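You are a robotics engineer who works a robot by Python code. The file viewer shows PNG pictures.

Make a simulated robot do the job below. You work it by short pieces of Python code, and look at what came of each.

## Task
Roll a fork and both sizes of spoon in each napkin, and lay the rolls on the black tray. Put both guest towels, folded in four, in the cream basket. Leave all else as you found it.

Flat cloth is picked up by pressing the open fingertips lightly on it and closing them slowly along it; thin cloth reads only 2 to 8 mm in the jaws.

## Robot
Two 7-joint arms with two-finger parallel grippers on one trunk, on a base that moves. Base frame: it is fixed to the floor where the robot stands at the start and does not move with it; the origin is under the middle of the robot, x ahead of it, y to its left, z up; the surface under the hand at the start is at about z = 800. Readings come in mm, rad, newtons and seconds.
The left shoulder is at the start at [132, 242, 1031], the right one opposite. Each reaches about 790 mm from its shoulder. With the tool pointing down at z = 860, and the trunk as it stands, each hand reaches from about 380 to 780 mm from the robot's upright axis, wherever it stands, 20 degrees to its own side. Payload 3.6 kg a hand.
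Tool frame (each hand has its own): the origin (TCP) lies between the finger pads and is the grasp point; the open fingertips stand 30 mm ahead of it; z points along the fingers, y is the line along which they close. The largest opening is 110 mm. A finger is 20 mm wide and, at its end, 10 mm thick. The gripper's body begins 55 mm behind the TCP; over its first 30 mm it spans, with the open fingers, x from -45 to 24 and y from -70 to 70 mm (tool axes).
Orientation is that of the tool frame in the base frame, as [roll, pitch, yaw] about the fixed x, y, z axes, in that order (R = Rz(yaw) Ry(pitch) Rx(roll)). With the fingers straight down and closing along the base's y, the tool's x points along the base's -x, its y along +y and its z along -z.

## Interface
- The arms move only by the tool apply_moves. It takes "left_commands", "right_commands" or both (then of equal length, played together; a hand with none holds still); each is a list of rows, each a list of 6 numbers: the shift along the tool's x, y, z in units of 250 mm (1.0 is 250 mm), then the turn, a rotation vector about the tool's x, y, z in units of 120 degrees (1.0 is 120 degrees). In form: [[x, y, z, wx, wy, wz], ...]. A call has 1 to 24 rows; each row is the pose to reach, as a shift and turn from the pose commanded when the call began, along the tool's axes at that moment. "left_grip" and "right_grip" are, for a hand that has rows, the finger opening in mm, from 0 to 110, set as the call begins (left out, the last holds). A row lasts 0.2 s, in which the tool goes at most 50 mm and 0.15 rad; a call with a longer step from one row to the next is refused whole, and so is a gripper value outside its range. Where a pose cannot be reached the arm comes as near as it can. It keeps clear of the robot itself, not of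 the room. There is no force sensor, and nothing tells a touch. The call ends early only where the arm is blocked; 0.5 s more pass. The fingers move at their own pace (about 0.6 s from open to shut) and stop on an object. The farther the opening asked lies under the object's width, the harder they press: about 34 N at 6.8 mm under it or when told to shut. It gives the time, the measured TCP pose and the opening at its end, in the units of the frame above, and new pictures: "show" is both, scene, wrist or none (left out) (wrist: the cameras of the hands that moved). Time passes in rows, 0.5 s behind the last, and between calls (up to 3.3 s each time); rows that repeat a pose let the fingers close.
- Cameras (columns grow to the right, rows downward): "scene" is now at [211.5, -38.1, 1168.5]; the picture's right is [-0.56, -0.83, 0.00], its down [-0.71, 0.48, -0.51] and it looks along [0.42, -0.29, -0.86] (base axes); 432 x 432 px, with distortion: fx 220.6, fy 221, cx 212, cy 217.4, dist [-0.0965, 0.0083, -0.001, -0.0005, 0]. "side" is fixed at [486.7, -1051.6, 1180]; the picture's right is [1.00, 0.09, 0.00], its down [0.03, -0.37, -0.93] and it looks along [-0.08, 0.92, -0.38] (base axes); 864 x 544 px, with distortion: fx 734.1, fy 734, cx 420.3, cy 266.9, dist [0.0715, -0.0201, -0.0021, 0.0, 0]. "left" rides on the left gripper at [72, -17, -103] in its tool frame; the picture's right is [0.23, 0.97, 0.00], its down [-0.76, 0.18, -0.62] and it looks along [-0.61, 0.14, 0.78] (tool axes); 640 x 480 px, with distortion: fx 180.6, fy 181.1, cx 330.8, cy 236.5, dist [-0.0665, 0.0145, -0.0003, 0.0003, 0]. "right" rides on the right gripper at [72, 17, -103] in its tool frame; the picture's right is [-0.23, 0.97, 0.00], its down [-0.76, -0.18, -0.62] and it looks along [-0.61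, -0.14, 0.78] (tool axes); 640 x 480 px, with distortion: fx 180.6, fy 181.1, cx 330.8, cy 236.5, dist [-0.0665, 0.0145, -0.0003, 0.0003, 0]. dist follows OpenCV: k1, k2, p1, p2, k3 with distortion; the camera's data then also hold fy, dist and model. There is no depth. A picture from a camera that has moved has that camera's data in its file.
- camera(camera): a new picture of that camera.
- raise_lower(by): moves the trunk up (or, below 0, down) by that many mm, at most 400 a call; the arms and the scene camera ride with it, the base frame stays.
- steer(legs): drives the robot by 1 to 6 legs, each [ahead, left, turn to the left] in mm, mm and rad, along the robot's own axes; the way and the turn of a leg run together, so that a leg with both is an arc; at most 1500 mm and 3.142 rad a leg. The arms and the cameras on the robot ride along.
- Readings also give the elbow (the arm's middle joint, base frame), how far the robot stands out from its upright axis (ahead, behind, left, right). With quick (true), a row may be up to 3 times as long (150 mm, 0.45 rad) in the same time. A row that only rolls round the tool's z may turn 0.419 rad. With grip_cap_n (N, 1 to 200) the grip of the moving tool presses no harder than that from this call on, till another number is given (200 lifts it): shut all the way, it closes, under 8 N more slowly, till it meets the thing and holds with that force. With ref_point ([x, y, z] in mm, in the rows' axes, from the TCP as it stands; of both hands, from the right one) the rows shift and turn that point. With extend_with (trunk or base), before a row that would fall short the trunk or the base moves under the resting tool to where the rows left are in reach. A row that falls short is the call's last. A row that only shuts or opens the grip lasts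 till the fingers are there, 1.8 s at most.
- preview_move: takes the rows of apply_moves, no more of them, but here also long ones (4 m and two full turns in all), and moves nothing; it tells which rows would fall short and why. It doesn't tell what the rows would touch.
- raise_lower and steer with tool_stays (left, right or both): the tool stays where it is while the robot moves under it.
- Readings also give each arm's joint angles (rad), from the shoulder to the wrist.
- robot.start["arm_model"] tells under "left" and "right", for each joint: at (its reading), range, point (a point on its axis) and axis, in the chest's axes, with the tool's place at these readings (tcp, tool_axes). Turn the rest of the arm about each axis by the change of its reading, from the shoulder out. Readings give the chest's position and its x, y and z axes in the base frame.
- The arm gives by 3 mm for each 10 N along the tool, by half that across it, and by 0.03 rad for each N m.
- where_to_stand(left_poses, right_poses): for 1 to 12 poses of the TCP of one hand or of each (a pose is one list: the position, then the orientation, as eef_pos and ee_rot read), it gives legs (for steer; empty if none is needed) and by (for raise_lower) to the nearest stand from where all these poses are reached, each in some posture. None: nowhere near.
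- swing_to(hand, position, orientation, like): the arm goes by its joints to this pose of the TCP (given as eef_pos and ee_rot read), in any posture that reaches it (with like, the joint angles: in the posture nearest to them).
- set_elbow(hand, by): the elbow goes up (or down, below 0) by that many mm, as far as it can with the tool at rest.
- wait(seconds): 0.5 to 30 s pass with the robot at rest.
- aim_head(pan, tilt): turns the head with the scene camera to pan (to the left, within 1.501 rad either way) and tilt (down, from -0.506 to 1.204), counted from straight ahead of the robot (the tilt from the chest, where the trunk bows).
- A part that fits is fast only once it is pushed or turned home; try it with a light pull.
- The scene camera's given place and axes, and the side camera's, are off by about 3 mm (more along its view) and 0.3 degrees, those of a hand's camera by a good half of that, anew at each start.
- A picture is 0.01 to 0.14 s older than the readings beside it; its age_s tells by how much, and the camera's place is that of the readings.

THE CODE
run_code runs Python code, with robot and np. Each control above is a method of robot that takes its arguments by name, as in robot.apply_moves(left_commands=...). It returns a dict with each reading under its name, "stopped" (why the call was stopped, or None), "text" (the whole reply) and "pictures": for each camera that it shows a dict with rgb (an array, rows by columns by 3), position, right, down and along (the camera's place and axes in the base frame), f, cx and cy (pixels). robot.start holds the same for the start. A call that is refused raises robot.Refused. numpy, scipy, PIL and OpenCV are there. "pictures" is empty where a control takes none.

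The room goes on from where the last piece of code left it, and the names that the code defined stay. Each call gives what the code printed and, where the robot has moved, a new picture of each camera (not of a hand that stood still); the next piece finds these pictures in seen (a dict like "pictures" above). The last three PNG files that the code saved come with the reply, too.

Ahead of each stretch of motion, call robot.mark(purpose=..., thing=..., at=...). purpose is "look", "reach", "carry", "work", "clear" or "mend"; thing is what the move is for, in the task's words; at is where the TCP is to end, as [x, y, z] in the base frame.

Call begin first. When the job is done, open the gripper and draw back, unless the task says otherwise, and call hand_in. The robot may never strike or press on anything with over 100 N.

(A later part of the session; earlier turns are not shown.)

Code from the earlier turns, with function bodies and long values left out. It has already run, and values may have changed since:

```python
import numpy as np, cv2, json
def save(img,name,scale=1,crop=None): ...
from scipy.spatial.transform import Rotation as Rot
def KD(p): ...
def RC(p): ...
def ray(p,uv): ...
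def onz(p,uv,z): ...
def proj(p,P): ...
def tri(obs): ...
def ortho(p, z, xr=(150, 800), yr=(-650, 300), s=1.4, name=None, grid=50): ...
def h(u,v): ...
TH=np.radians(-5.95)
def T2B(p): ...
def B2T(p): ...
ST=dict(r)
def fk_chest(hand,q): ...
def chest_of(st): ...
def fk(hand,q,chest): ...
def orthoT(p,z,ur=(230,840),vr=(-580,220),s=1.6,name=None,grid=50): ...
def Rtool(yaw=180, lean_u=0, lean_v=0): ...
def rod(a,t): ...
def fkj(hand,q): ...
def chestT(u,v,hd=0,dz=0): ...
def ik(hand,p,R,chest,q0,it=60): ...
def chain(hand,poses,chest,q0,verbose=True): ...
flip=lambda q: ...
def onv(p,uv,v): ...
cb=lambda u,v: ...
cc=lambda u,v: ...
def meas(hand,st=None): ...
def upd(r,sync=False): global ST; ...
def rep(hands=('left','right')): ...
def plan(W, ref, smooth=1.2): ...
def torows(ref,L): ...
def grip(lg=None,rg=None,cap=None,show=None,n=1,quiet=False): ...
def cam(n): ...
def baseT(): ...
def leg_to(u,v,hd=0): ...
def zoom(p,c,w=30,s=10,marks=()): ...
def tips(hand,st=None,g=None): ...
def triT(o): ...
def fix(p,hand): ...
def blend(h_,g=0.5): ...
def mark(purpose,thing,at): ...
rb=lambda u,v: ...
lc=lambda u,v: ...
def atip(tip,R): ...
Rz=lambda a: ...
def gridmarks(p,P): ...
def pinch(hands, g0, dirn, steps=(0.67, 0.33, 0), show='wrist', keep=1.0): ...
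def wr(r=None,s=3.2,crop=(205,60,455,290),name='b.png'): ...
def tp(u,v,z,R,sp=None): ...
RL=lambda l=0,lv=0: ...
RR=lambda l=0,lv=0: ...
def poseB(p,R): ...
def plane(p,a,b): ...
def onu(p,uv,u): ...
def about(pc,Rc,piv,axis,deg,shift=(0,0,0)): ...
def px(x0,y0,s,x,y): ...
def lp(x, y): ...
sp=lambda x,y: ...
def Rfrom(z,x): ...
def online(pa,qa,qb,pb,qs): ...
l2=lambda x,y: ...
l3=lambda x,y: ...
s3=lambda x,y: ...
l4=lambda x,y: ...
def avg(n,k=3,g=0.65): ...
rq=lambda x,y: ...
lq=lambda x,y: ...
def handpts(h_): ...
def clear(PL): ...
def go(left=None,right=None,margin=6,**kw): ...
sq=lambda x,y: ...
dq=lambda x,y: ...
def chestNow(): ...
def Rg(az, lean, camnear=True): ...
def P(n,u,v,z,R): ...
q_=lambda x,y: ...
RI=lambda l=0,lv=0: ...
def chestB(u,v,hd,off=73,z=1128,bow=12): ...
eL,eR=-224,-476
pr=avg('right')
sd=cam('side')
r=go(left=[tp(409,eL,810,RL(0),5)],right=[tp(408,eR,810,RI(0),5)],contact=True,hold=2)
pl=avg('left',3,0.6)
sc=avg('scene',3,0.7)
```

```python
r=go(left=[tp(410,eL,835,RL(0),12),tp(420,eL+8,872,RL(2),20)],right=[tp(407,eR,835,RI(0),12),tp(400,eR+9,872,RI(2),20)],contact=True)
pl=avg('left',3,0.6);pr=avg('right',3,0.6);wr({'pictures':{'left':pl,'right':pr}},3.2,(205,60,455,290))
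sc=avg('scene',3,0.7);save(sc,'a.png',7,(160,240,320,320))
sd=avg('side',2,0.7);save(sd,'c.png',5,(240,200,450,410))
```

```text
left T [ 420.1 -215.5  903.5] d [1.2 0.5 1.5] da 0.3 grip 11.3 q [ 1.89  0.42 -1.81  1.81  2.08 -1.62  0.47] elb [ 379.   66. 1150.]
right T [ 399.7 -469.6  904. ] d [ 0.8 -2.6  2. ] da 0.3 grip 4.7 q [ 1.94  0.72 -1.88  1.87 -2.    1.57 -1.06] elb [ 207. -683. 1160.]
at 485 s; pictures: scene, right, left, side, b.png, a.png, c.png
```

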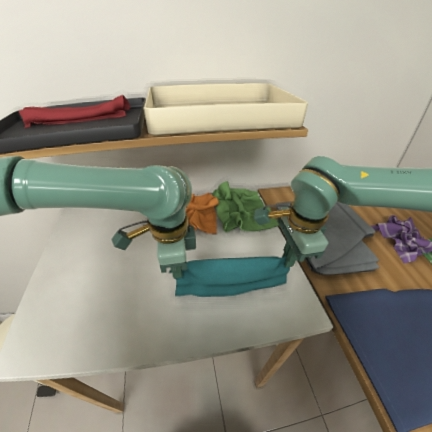

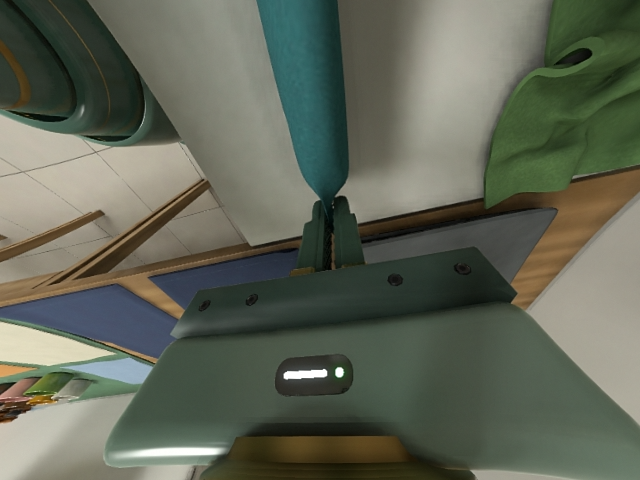

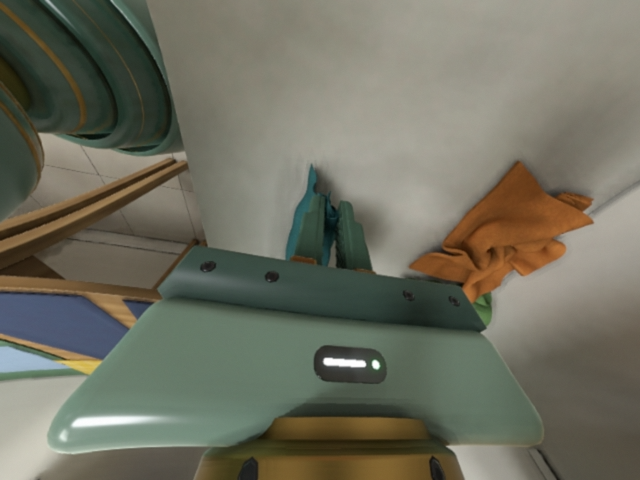

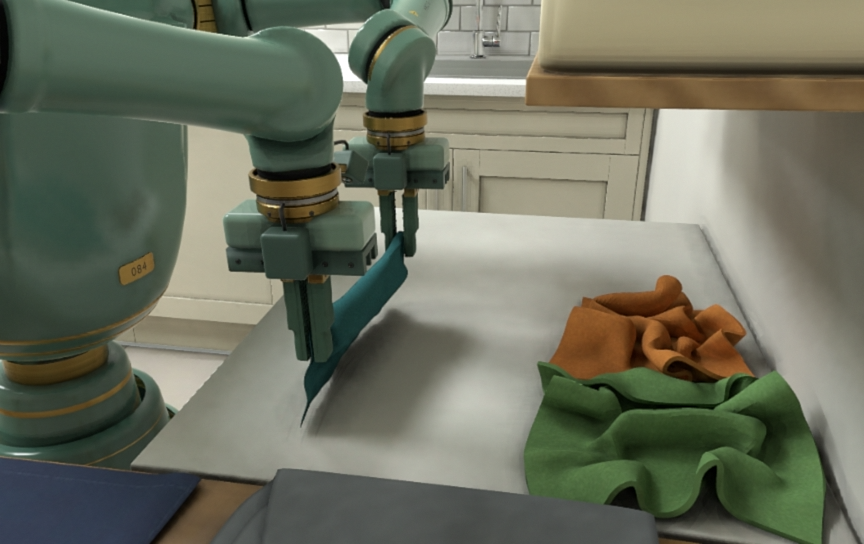

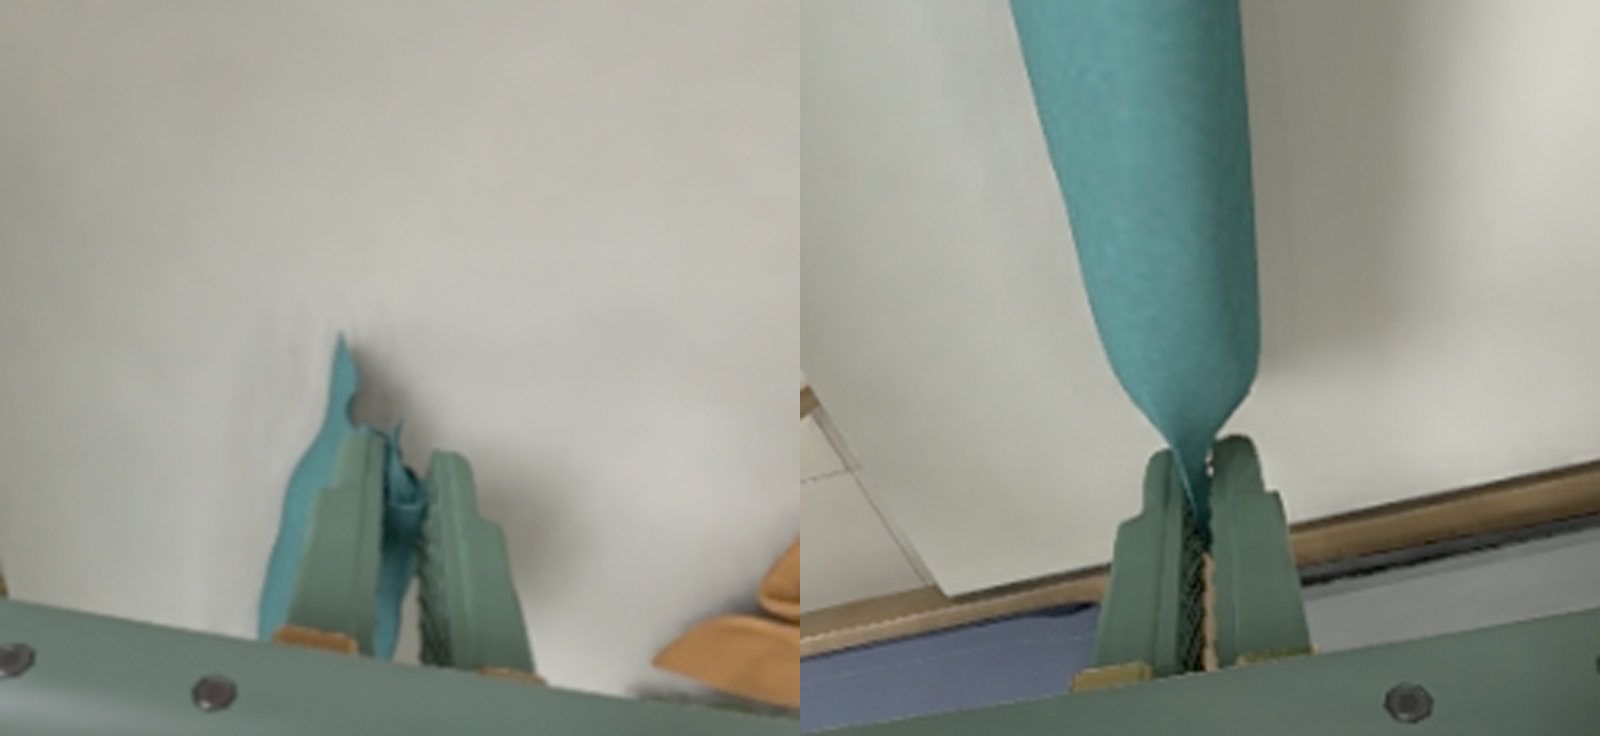

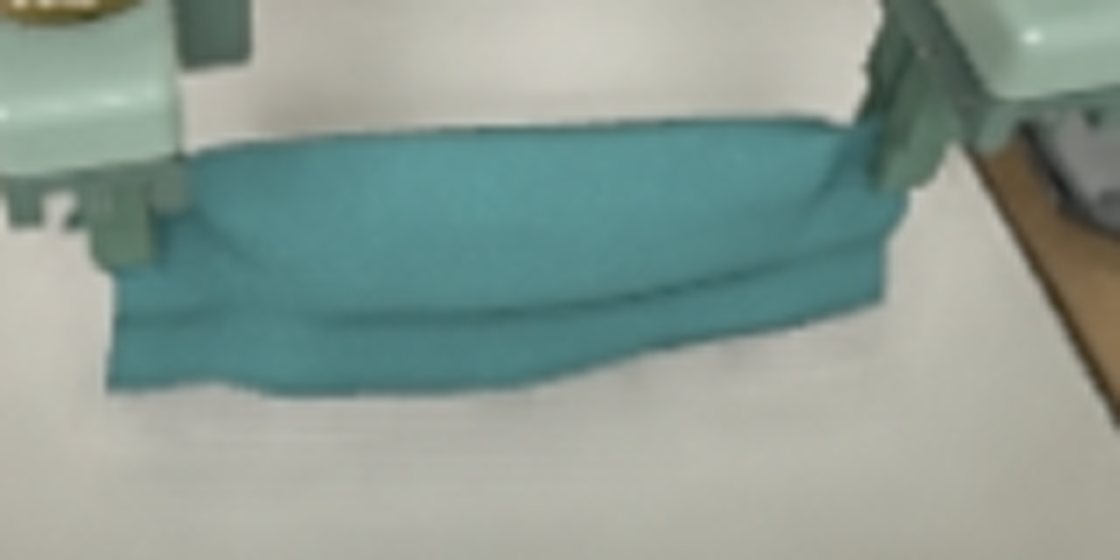

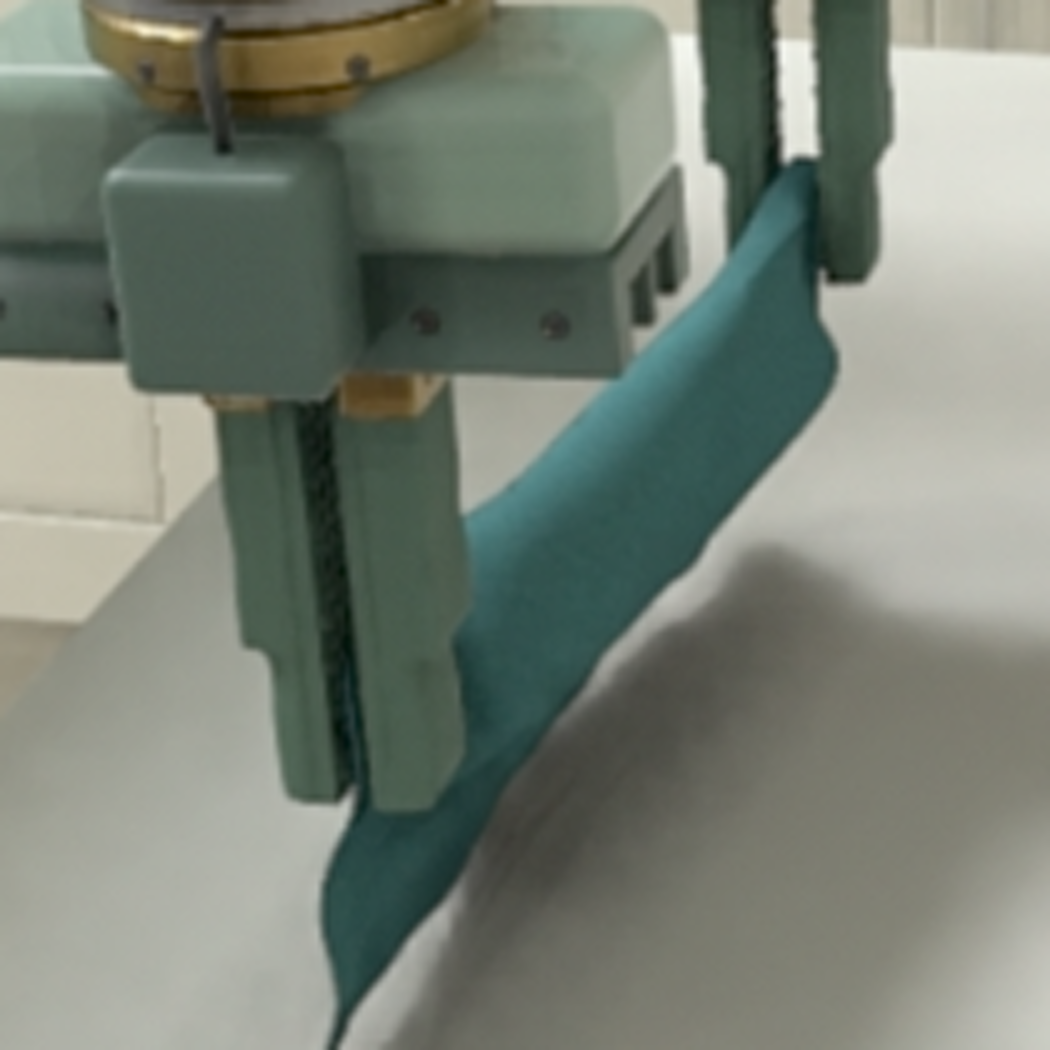

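```python
bu,bv,bh=baseT();Zb=Rz(bh)
def rel(x,y,z): return np.array([bu,bv,0])+Zb@np.array([x,y,z])
kw=dict(left=[tp(424,-200,920,Rz(bh*0.5)@RL(6),26),tp(*rel(470,126.5,995),Zb@RL(12),34)],right=[tp(394,-451,920,Rz(bh*0.5)@RI(6),26),tp(*rel(470,-126.5,995),Zb@RI(12),34)])
r=go(**kw,contact=True)
if ST['left_grip_width']>3 and ST['right_grip_width']>2:
    r=upd(robot.raise_lower(by=250),sync=True);print(r['stopped'],chestNow()[0].round());rep()
sc=avg('scene',2,0.7);save(sc,'a.png',2)
print(leg_to(70,0,0))
```

```text
left T [ 415.4 -159.3 1025.4] d [ 0.1 -1.   1.1] da 0.1 grip 11.3 q [ 2.16  0.64 -1.72  2.06  2.22 -1.77  0.38] elb [ 347.  134. 1219.]
right T [ 372.1 -406.8 1024.8] d [-0.6  0.9  0.5] da 0.4 grip 4.8 q [ 2.17  0.64 -1.73  2.06 -2.01  1.76 -0.7 ] elb [ 208. -659. 1224.]
None [ -50. -208. 1378.]
left T [ 415.9 -158.7 1272.9] d [0. 0. 0.] da 0.0 grip 11.3 q [ 1.94  0.57 -1.74  1.81  2.18 -1.74  0.19] elb [ 295.  128. 1465.]
right T [ 371.8 -409.2 1272.7] d [0. 0. 0.] da 0.0 grip 4.8 q [ 1.98  0.57 -1.8   1.82 -1.98  1.69 -0.86] elb [ 160. -637. 1475.]
[96.79008144875941, 224.4527546112375, 0.1691529095063374]
at 490 s; pictures: scene, right, left, side, a.png
```

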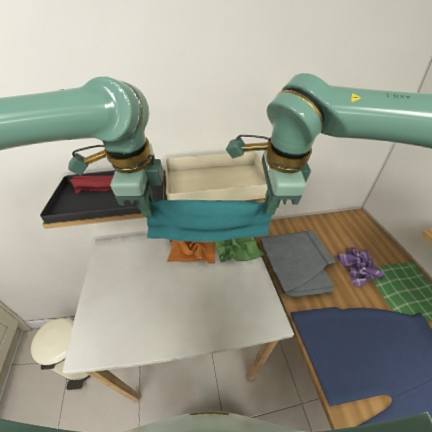

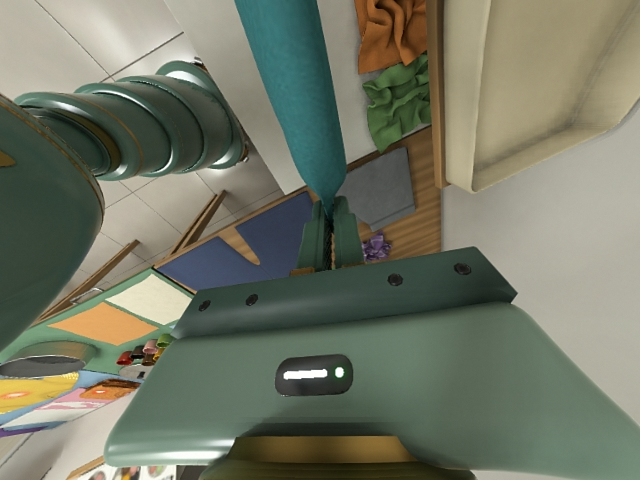

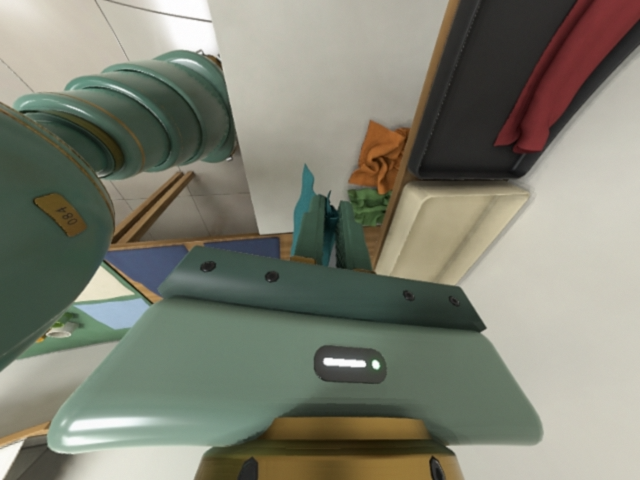

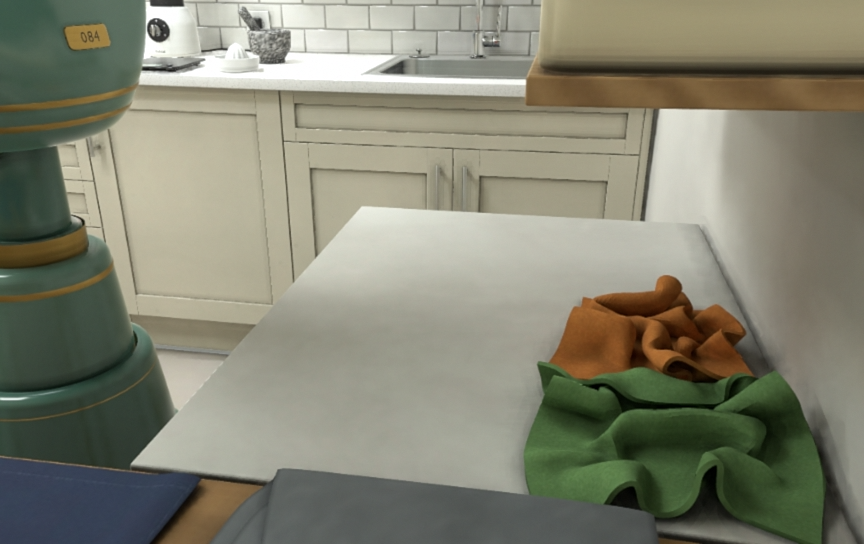

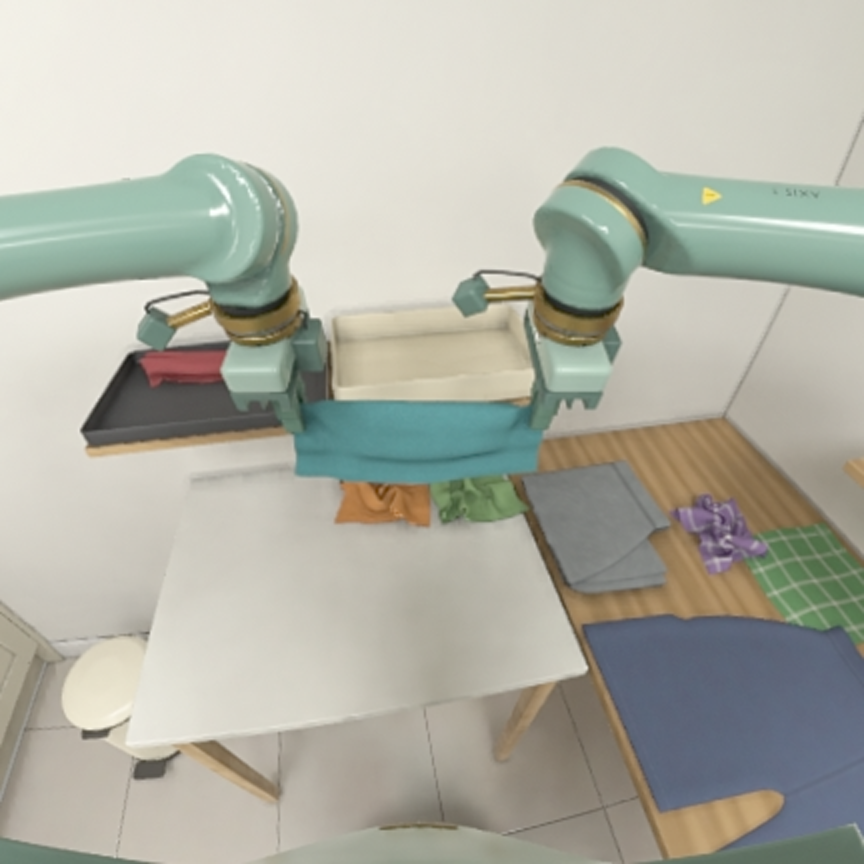

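```python
def leg_to(u,v,hd=0):
    x,y,h0=ST['robot x, y, heading'];d=T2B([u,v,0])-np.array([x,y,0]);tn=float(np.radians(hd)+TH-h0)
    d=Rot.from_euler('z',-h0-tn/2).apply(d)/np.sinc(tn/2/np.pi)
    return [float(d[0]),float(d[1]),tn]
r=upd(robot.steer(legs=[leg_to(66,0,0)]),sync=True);print(r['stopped'],baseT());rep()
pl=avg('left',3,0.5);pr=avg('right',3,0.5);sc=avg('scene',2,0.6)
orthoT(pl,1127,(560,840),(-60,220),3,'o1.png',20);orthoT(pr,1127,(560,840),(-220,60),3,'o2.png',20)
save(sc,'a.png',6,(130,150,300,260))
```

```text
None (np.float64(65.43594457295883), np.float64(-7.557589420222459), np.float64(0.22042204869176782))
left T [ 526.1  123.2 1274.5] d [0. 0. 0.] da 0.0 grip 11.3 q [ 1.94  0.57 -1.74  1.81  2.19 -1.75  0.19] elb [ 360.  382. 1468.]
right T [ 525.7 -129.8 1274.4] d [0. 0. 0.] da 0.0 grip 4.8 q [ 1.99  0.56 -1.8   1.81 -1.97  1.69 -0.87] elb [ 356. -389. 1477.]
at 508 s; pictures: scene, right, left, side, o1.png, o2.png, a.png
```

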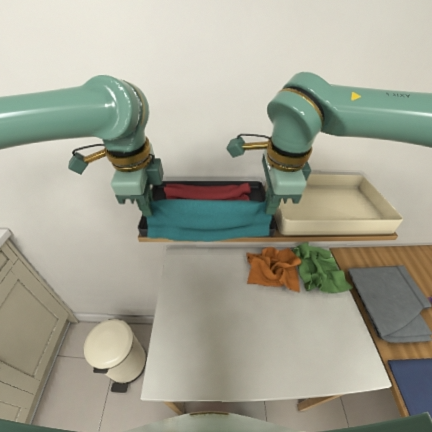

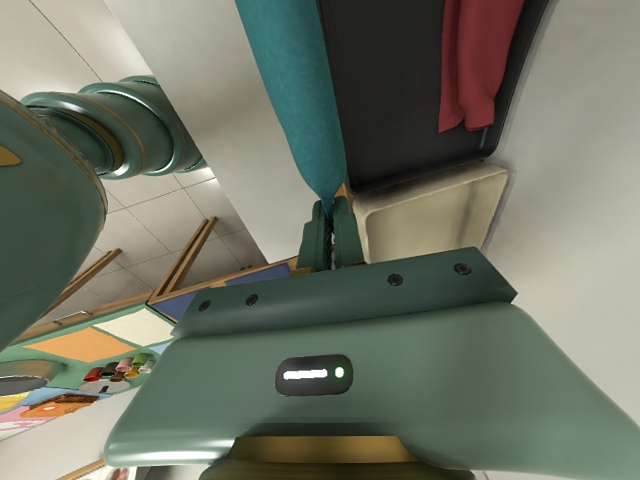

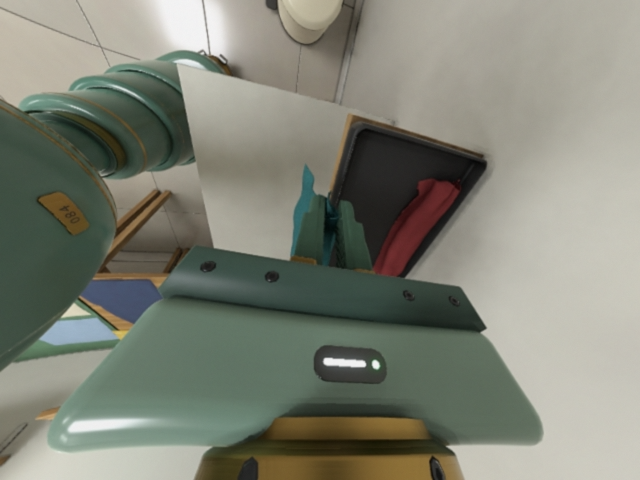

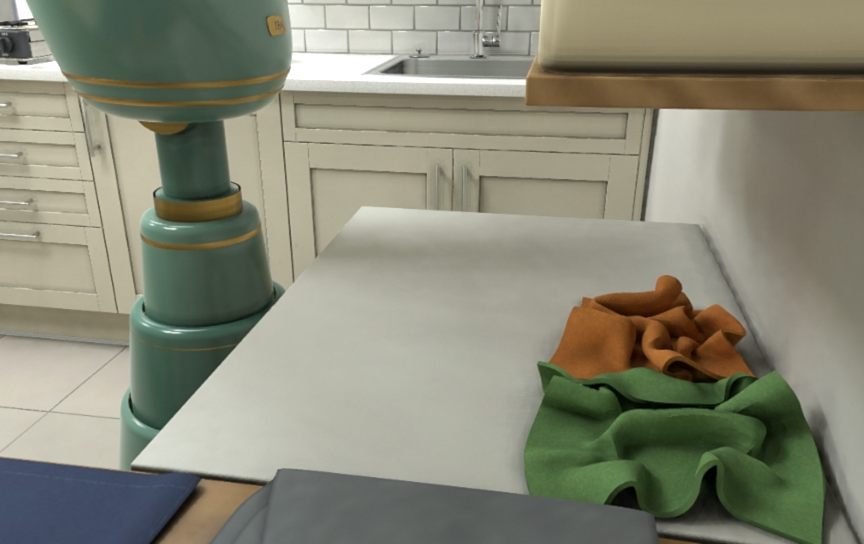

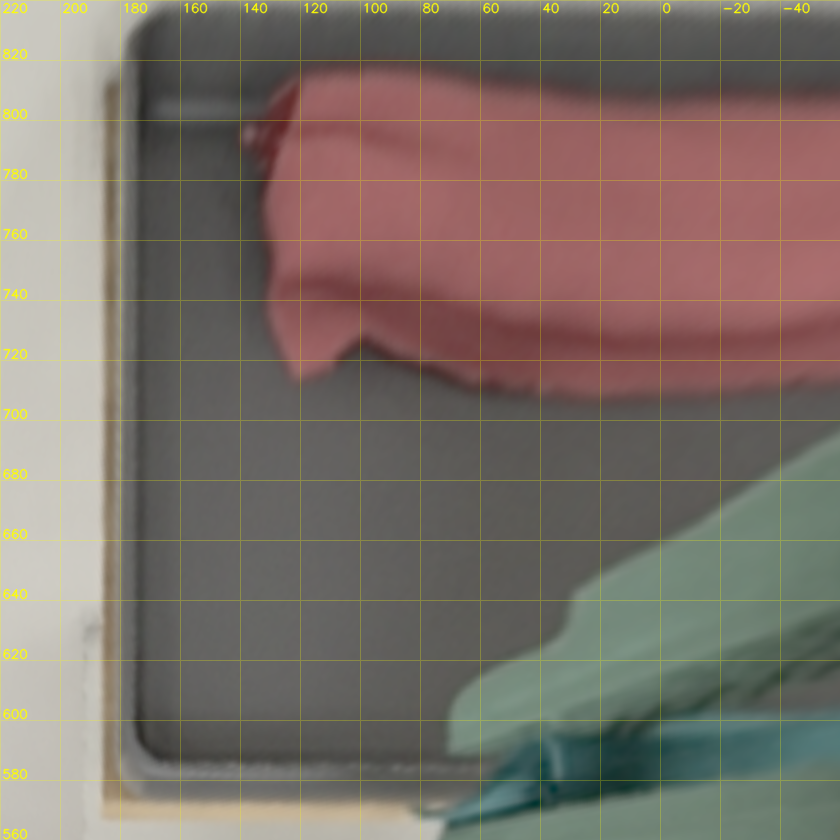

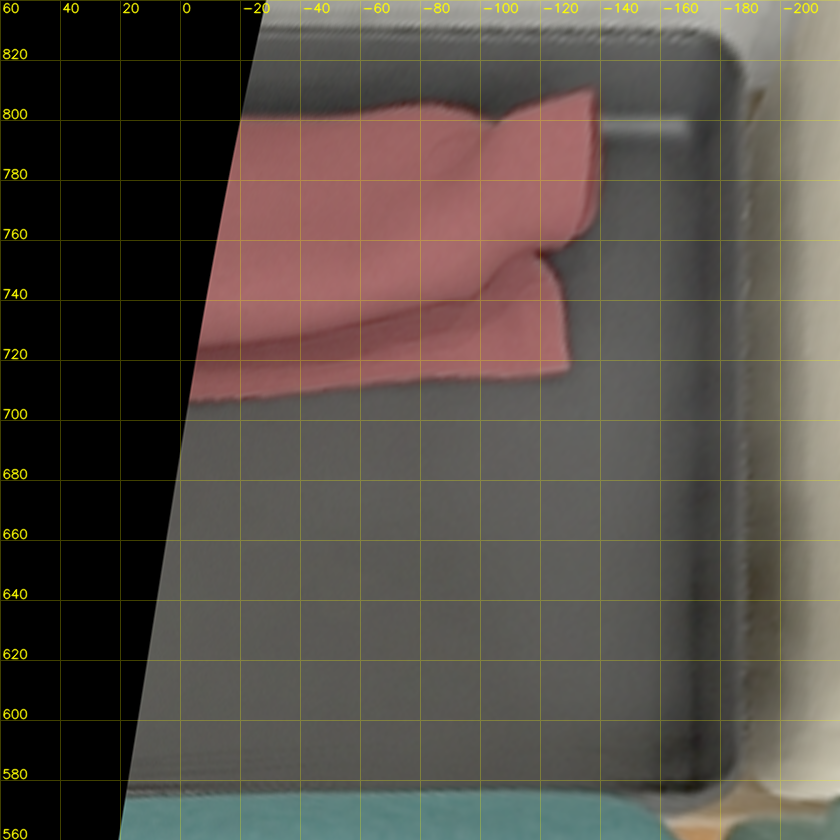

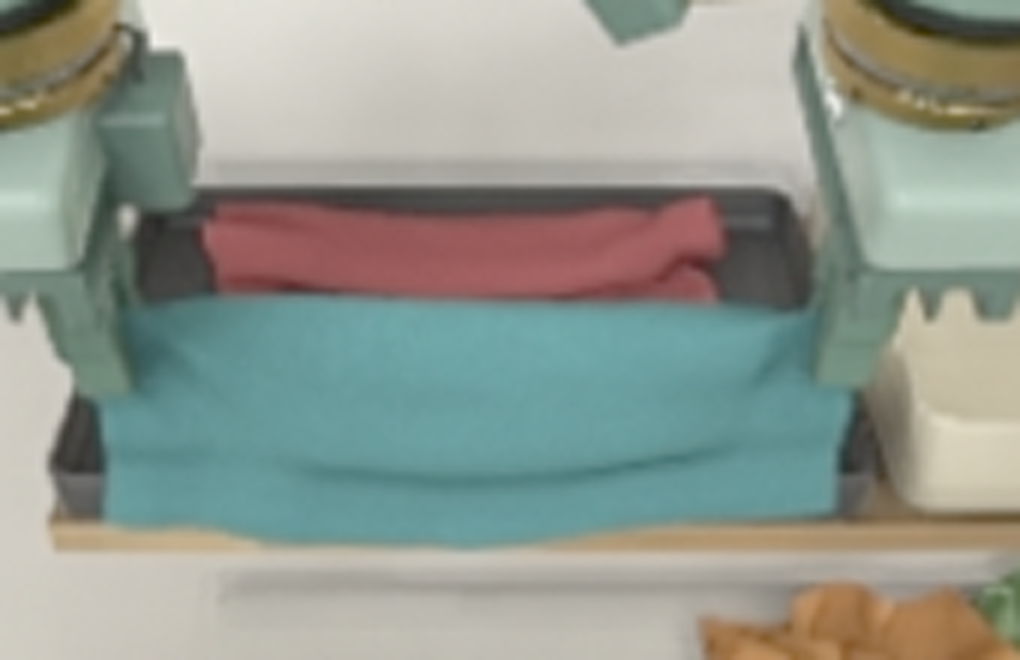

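```python
W=[(640,1240,12,36),(688,1218,14,28),(694,1189,16,16),(680,1177,19,14),(659,1163,24,14)]
kw=dict(left=[tp(u,128,z,RL(l),s) for u,z,l,s in W],right=[tp(u,-125,z,RI(l),s) for u,z,l,s in W])
go(**kw,dry=True)
r=go(**kw)
pl=avg('left');pr=avg('right');sc=avg('scene',2,0.6)
wr({'pictures':{'left':pl,'right':pr}},2.4,(165,0,495,290))
save(sc,'a.png',6,(130,150,300,260))
```

```text
clearance {'left': (62.5, 'body', 'tray front', 11), 'right': (55.8, 'body', 'basket front', 11)}
12 rows; every row is in reach
left T [ 648.7  129.5 1190.2] d [ 1.9  1.5 -0.2] da 0.1 grip 11.3 q [ 1.68  0.46 -1.73  1.44  1.71 -1.46 -0.09] elb [ 382.  353. 1396.]
right T [ 647.6 -125.4 1190.9] d [ 0.8 -0.4  0.5] da 0.2 grip 4.8 q [ 1.76  0.42 -1.87  1.44 -2.15  1.36 -0.85] elb [ 389. -347. 1418.]
at 511 s; pictures: scene, right, left, side, b.png, a.png
```

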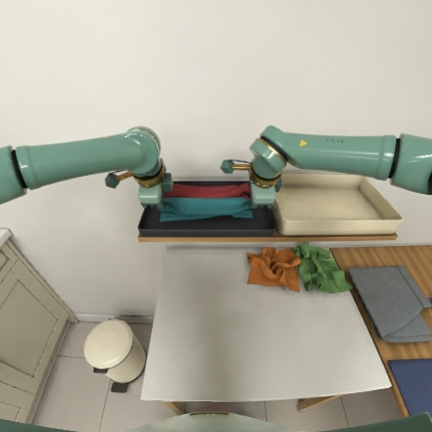

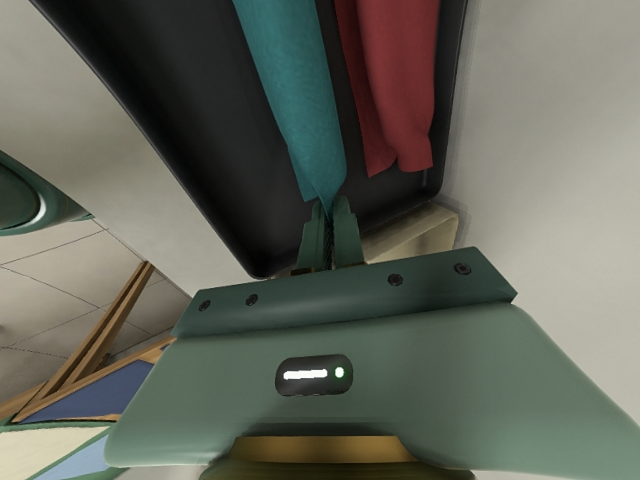

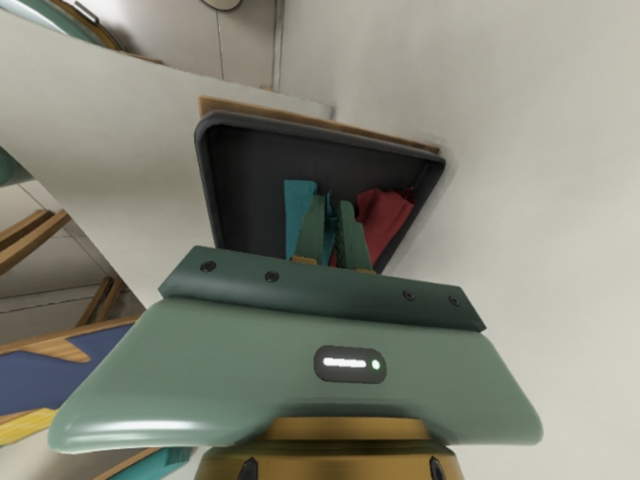

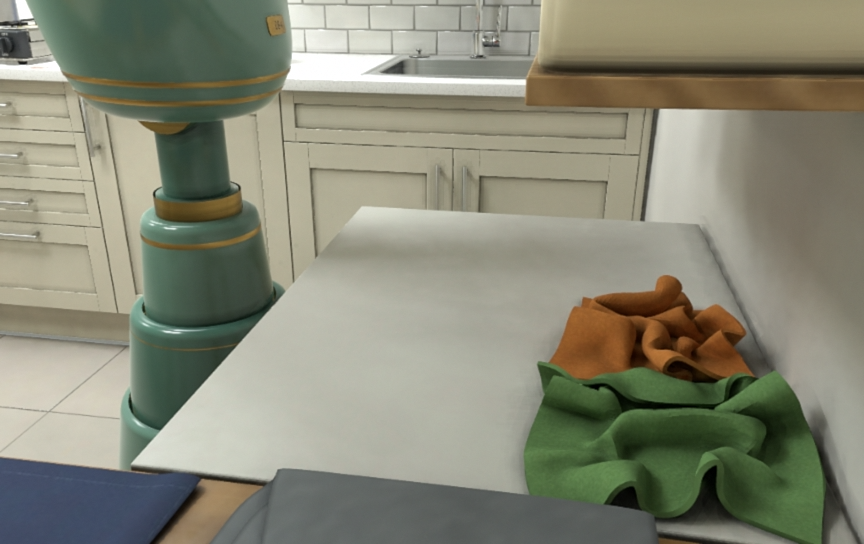

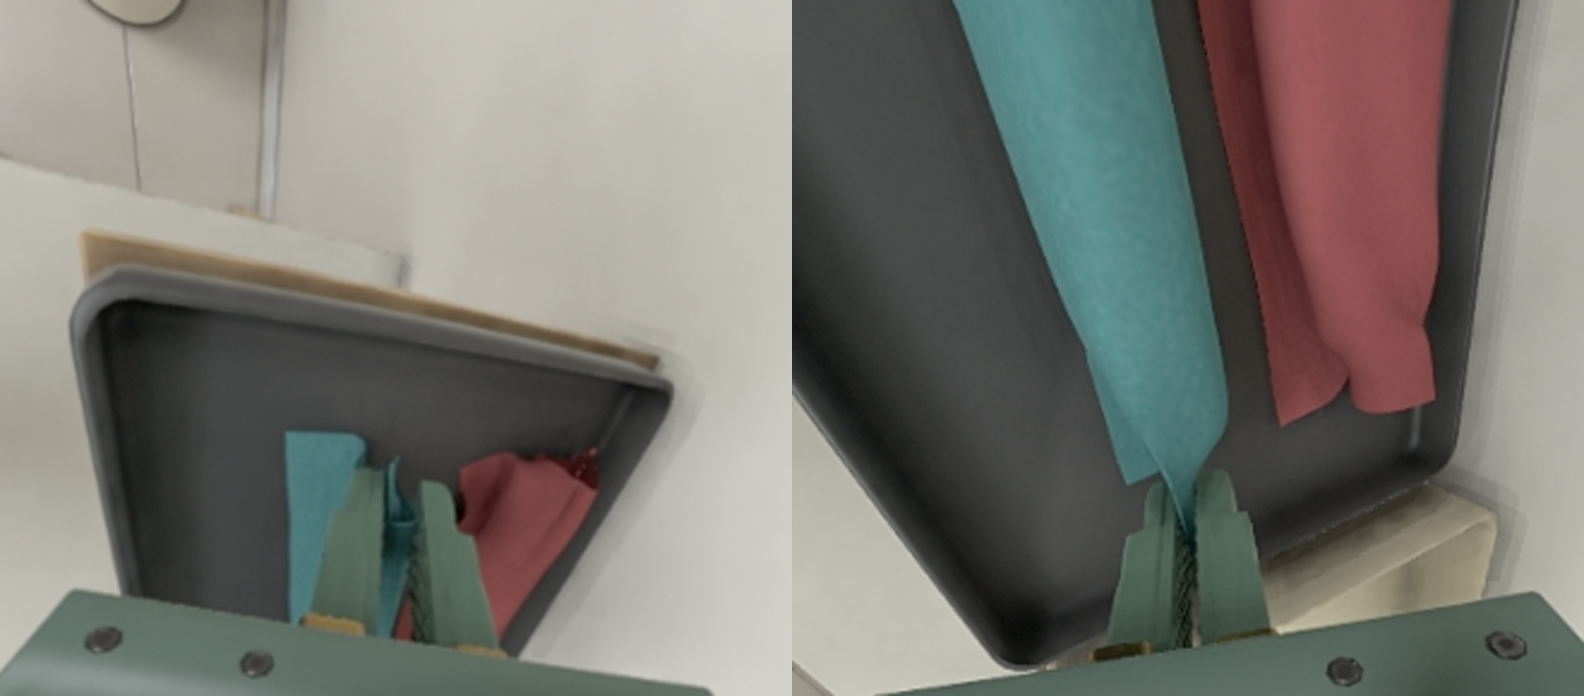

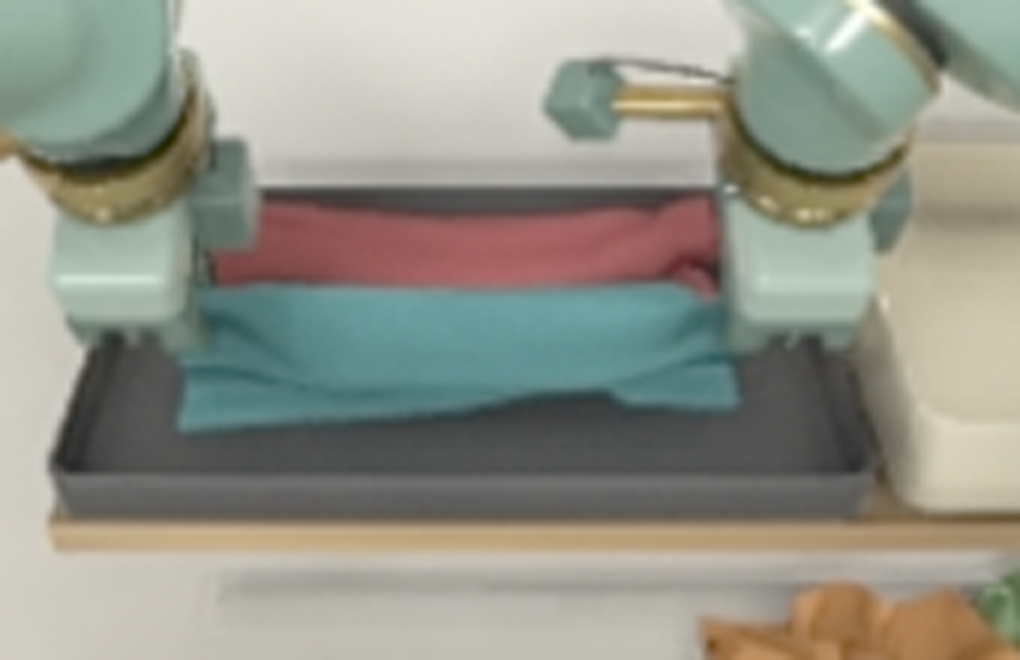

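```python
mark('mend','tail of the teal roll',(618,-125,1167))
W=[(680,1190,19,22),(712,1206,15,20),(708,1196,15,10),(692,1190,17,10),(672,1183,20,10),(655,1173,24,10)]
kw=dict(left=[tp(u,128,z,RL(l),s) for u,z,l,s in W],right=[tp(u,-125,z,RI(l),s) for u,z,l,s in W])
go(**kw,dry=True)
r=go(**kw,smooth=0.8)
pl=avg('left');pr=avg('right');sc=avg('scene',2,0.6)
wr({'pictures':{'left':pl,'right':pr}},2.4,(165,0,495,290))
save(sc,'a.png',6,(130,150,300,260))
```

```text
clearance {'left': (63.0, 'body', 'wall', 4), 'right': (59.6, 'body', 'basket front', 0)}
13 rows; every row is in reach
left T [ 642.4  127.2 1201.5] d [-0.4 -0.8  1.1] da 0.3 grip 11.3 q [ 1.71  0.46 -1.74  1.47  1.74 -1.48 -0.07] elb [ 383.  350. 1404.]
right T [ 641.9 -126.1 1200.6] d [-0.9 -1.1  0.2] da 0.2 grip 4.8 q [ 1.79  0.42 -1.88  1.46 -2.14  1.37 -0.85] elb [ 386. -346. 1425.]
at 514 s; pictures: scene, right, left, side, b.png, a.png
```

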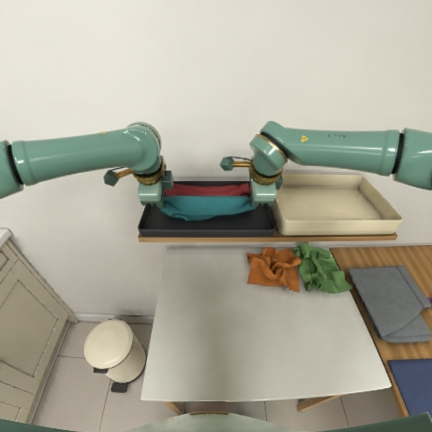

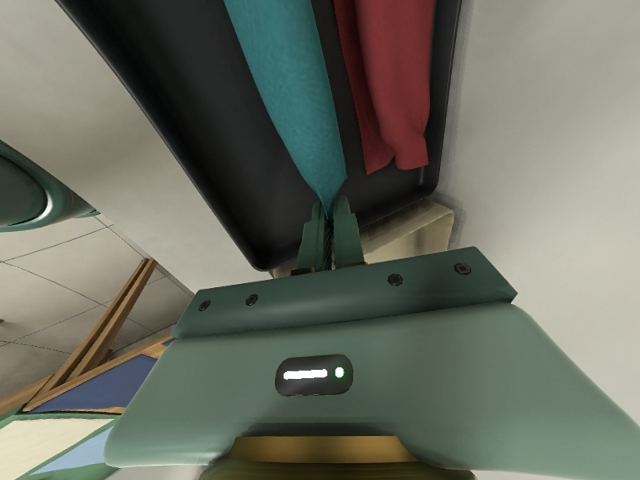

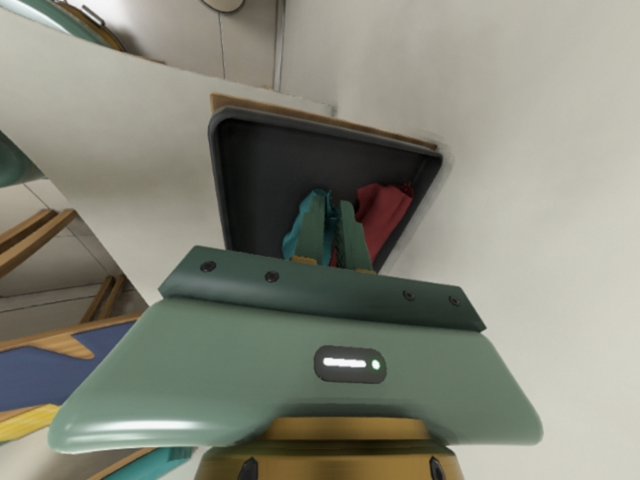

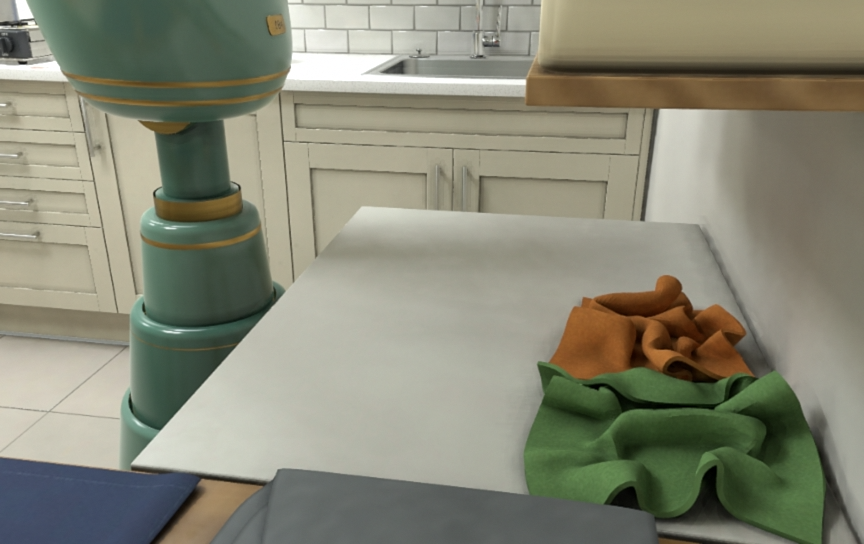

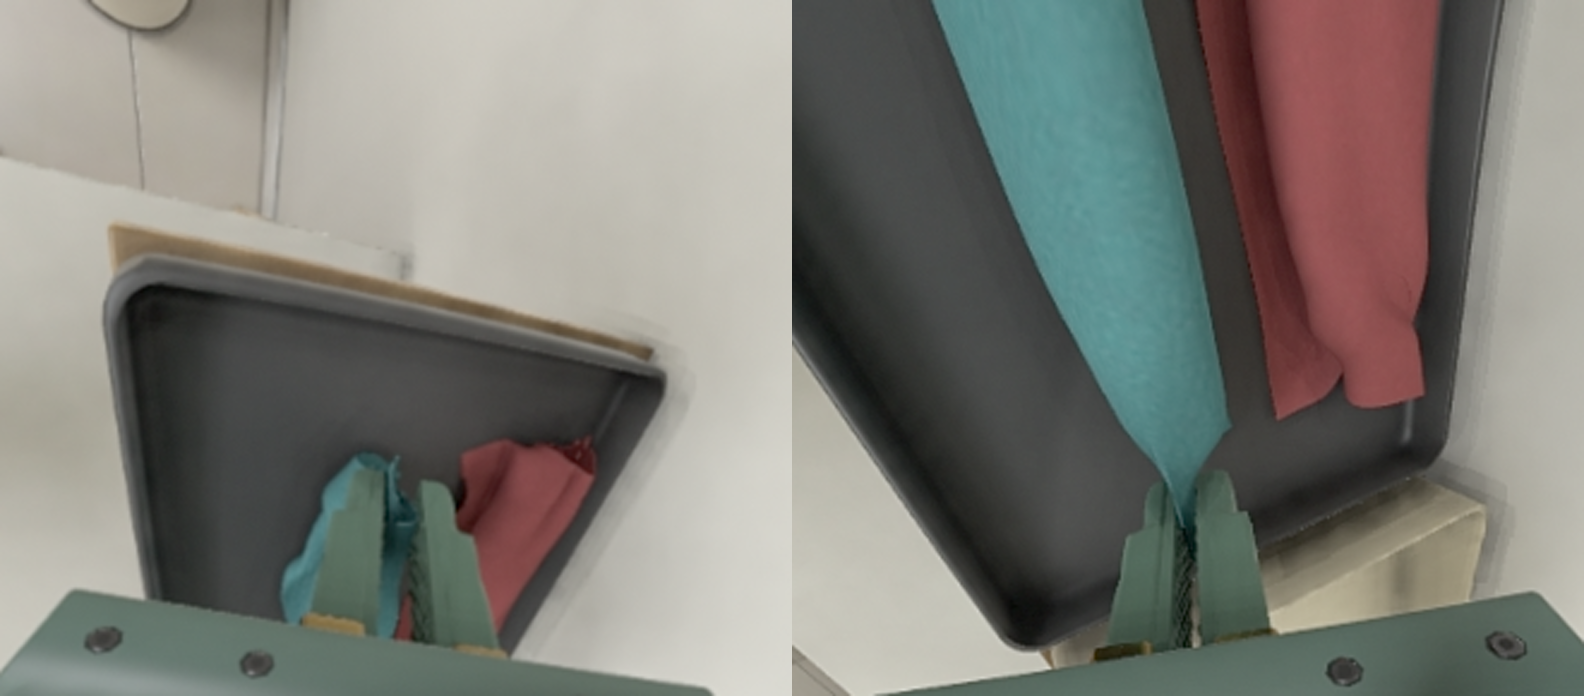

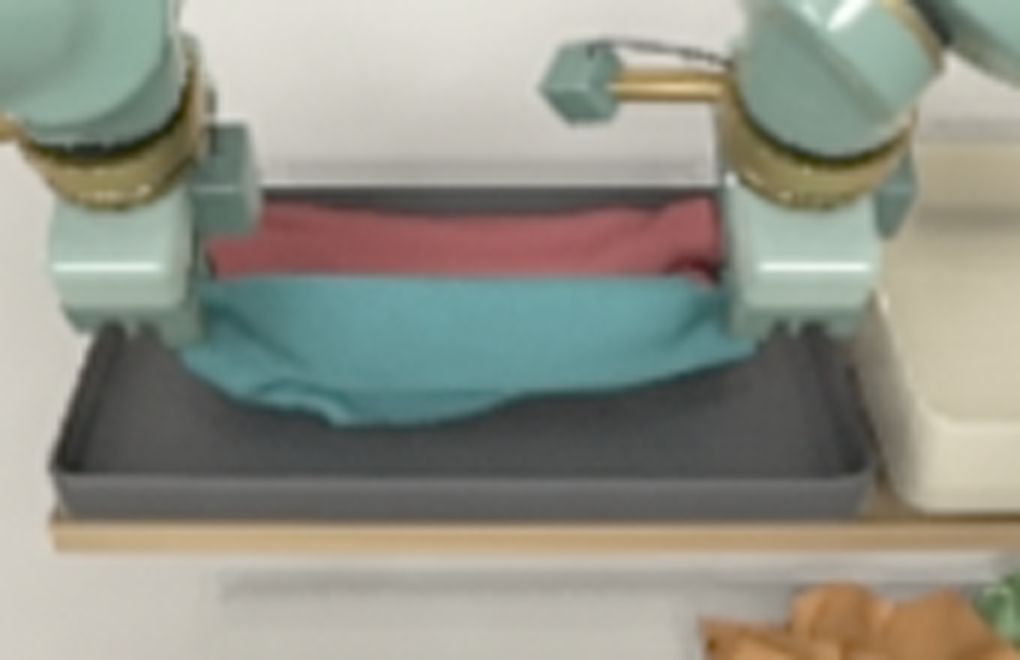

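```python
mark('carry','teal roll to the black tray',(610,-125,1167))
W=[(638,1175,26,10),(622,1171,27,10)]
r=go(left=[tp(u,128,z,RL(l),s) for u,z,l,s in W],right=[tp(u,-125,z,RI(l),s) for u,z,l,s in W],contact=True,smooth=0.8)
pl=avg('left');pr=avg('right');sc=avg('scene',2,0.6)
wr({'pictures':{'left':pl,'right':pr}},2.4,(165,0,495,290))
save(sc,'a.png',6,(130,150,300,260))
```

```text
left T [ 607.9  127.4 1200.4] d [-0.5 -0.6  2.7] da 0.5 grip 11.3 q [ 1.73  0.53 -1.77  1.69  1.65 -1.48  0.1 ] elb [ 375.  371. 1410.]
right T [ 609.2 -125.1 1196.3] d [ 0.8 -0.1 -1.4] da 0.6 grip 4.8 q [ 1.81  0.49 -1.9   1.67 -2.25  1.38 -0.68] elb [ 376. -366. 1430.]
at 515 s; pictures: scene, right, left, side, b.png, a.png
```

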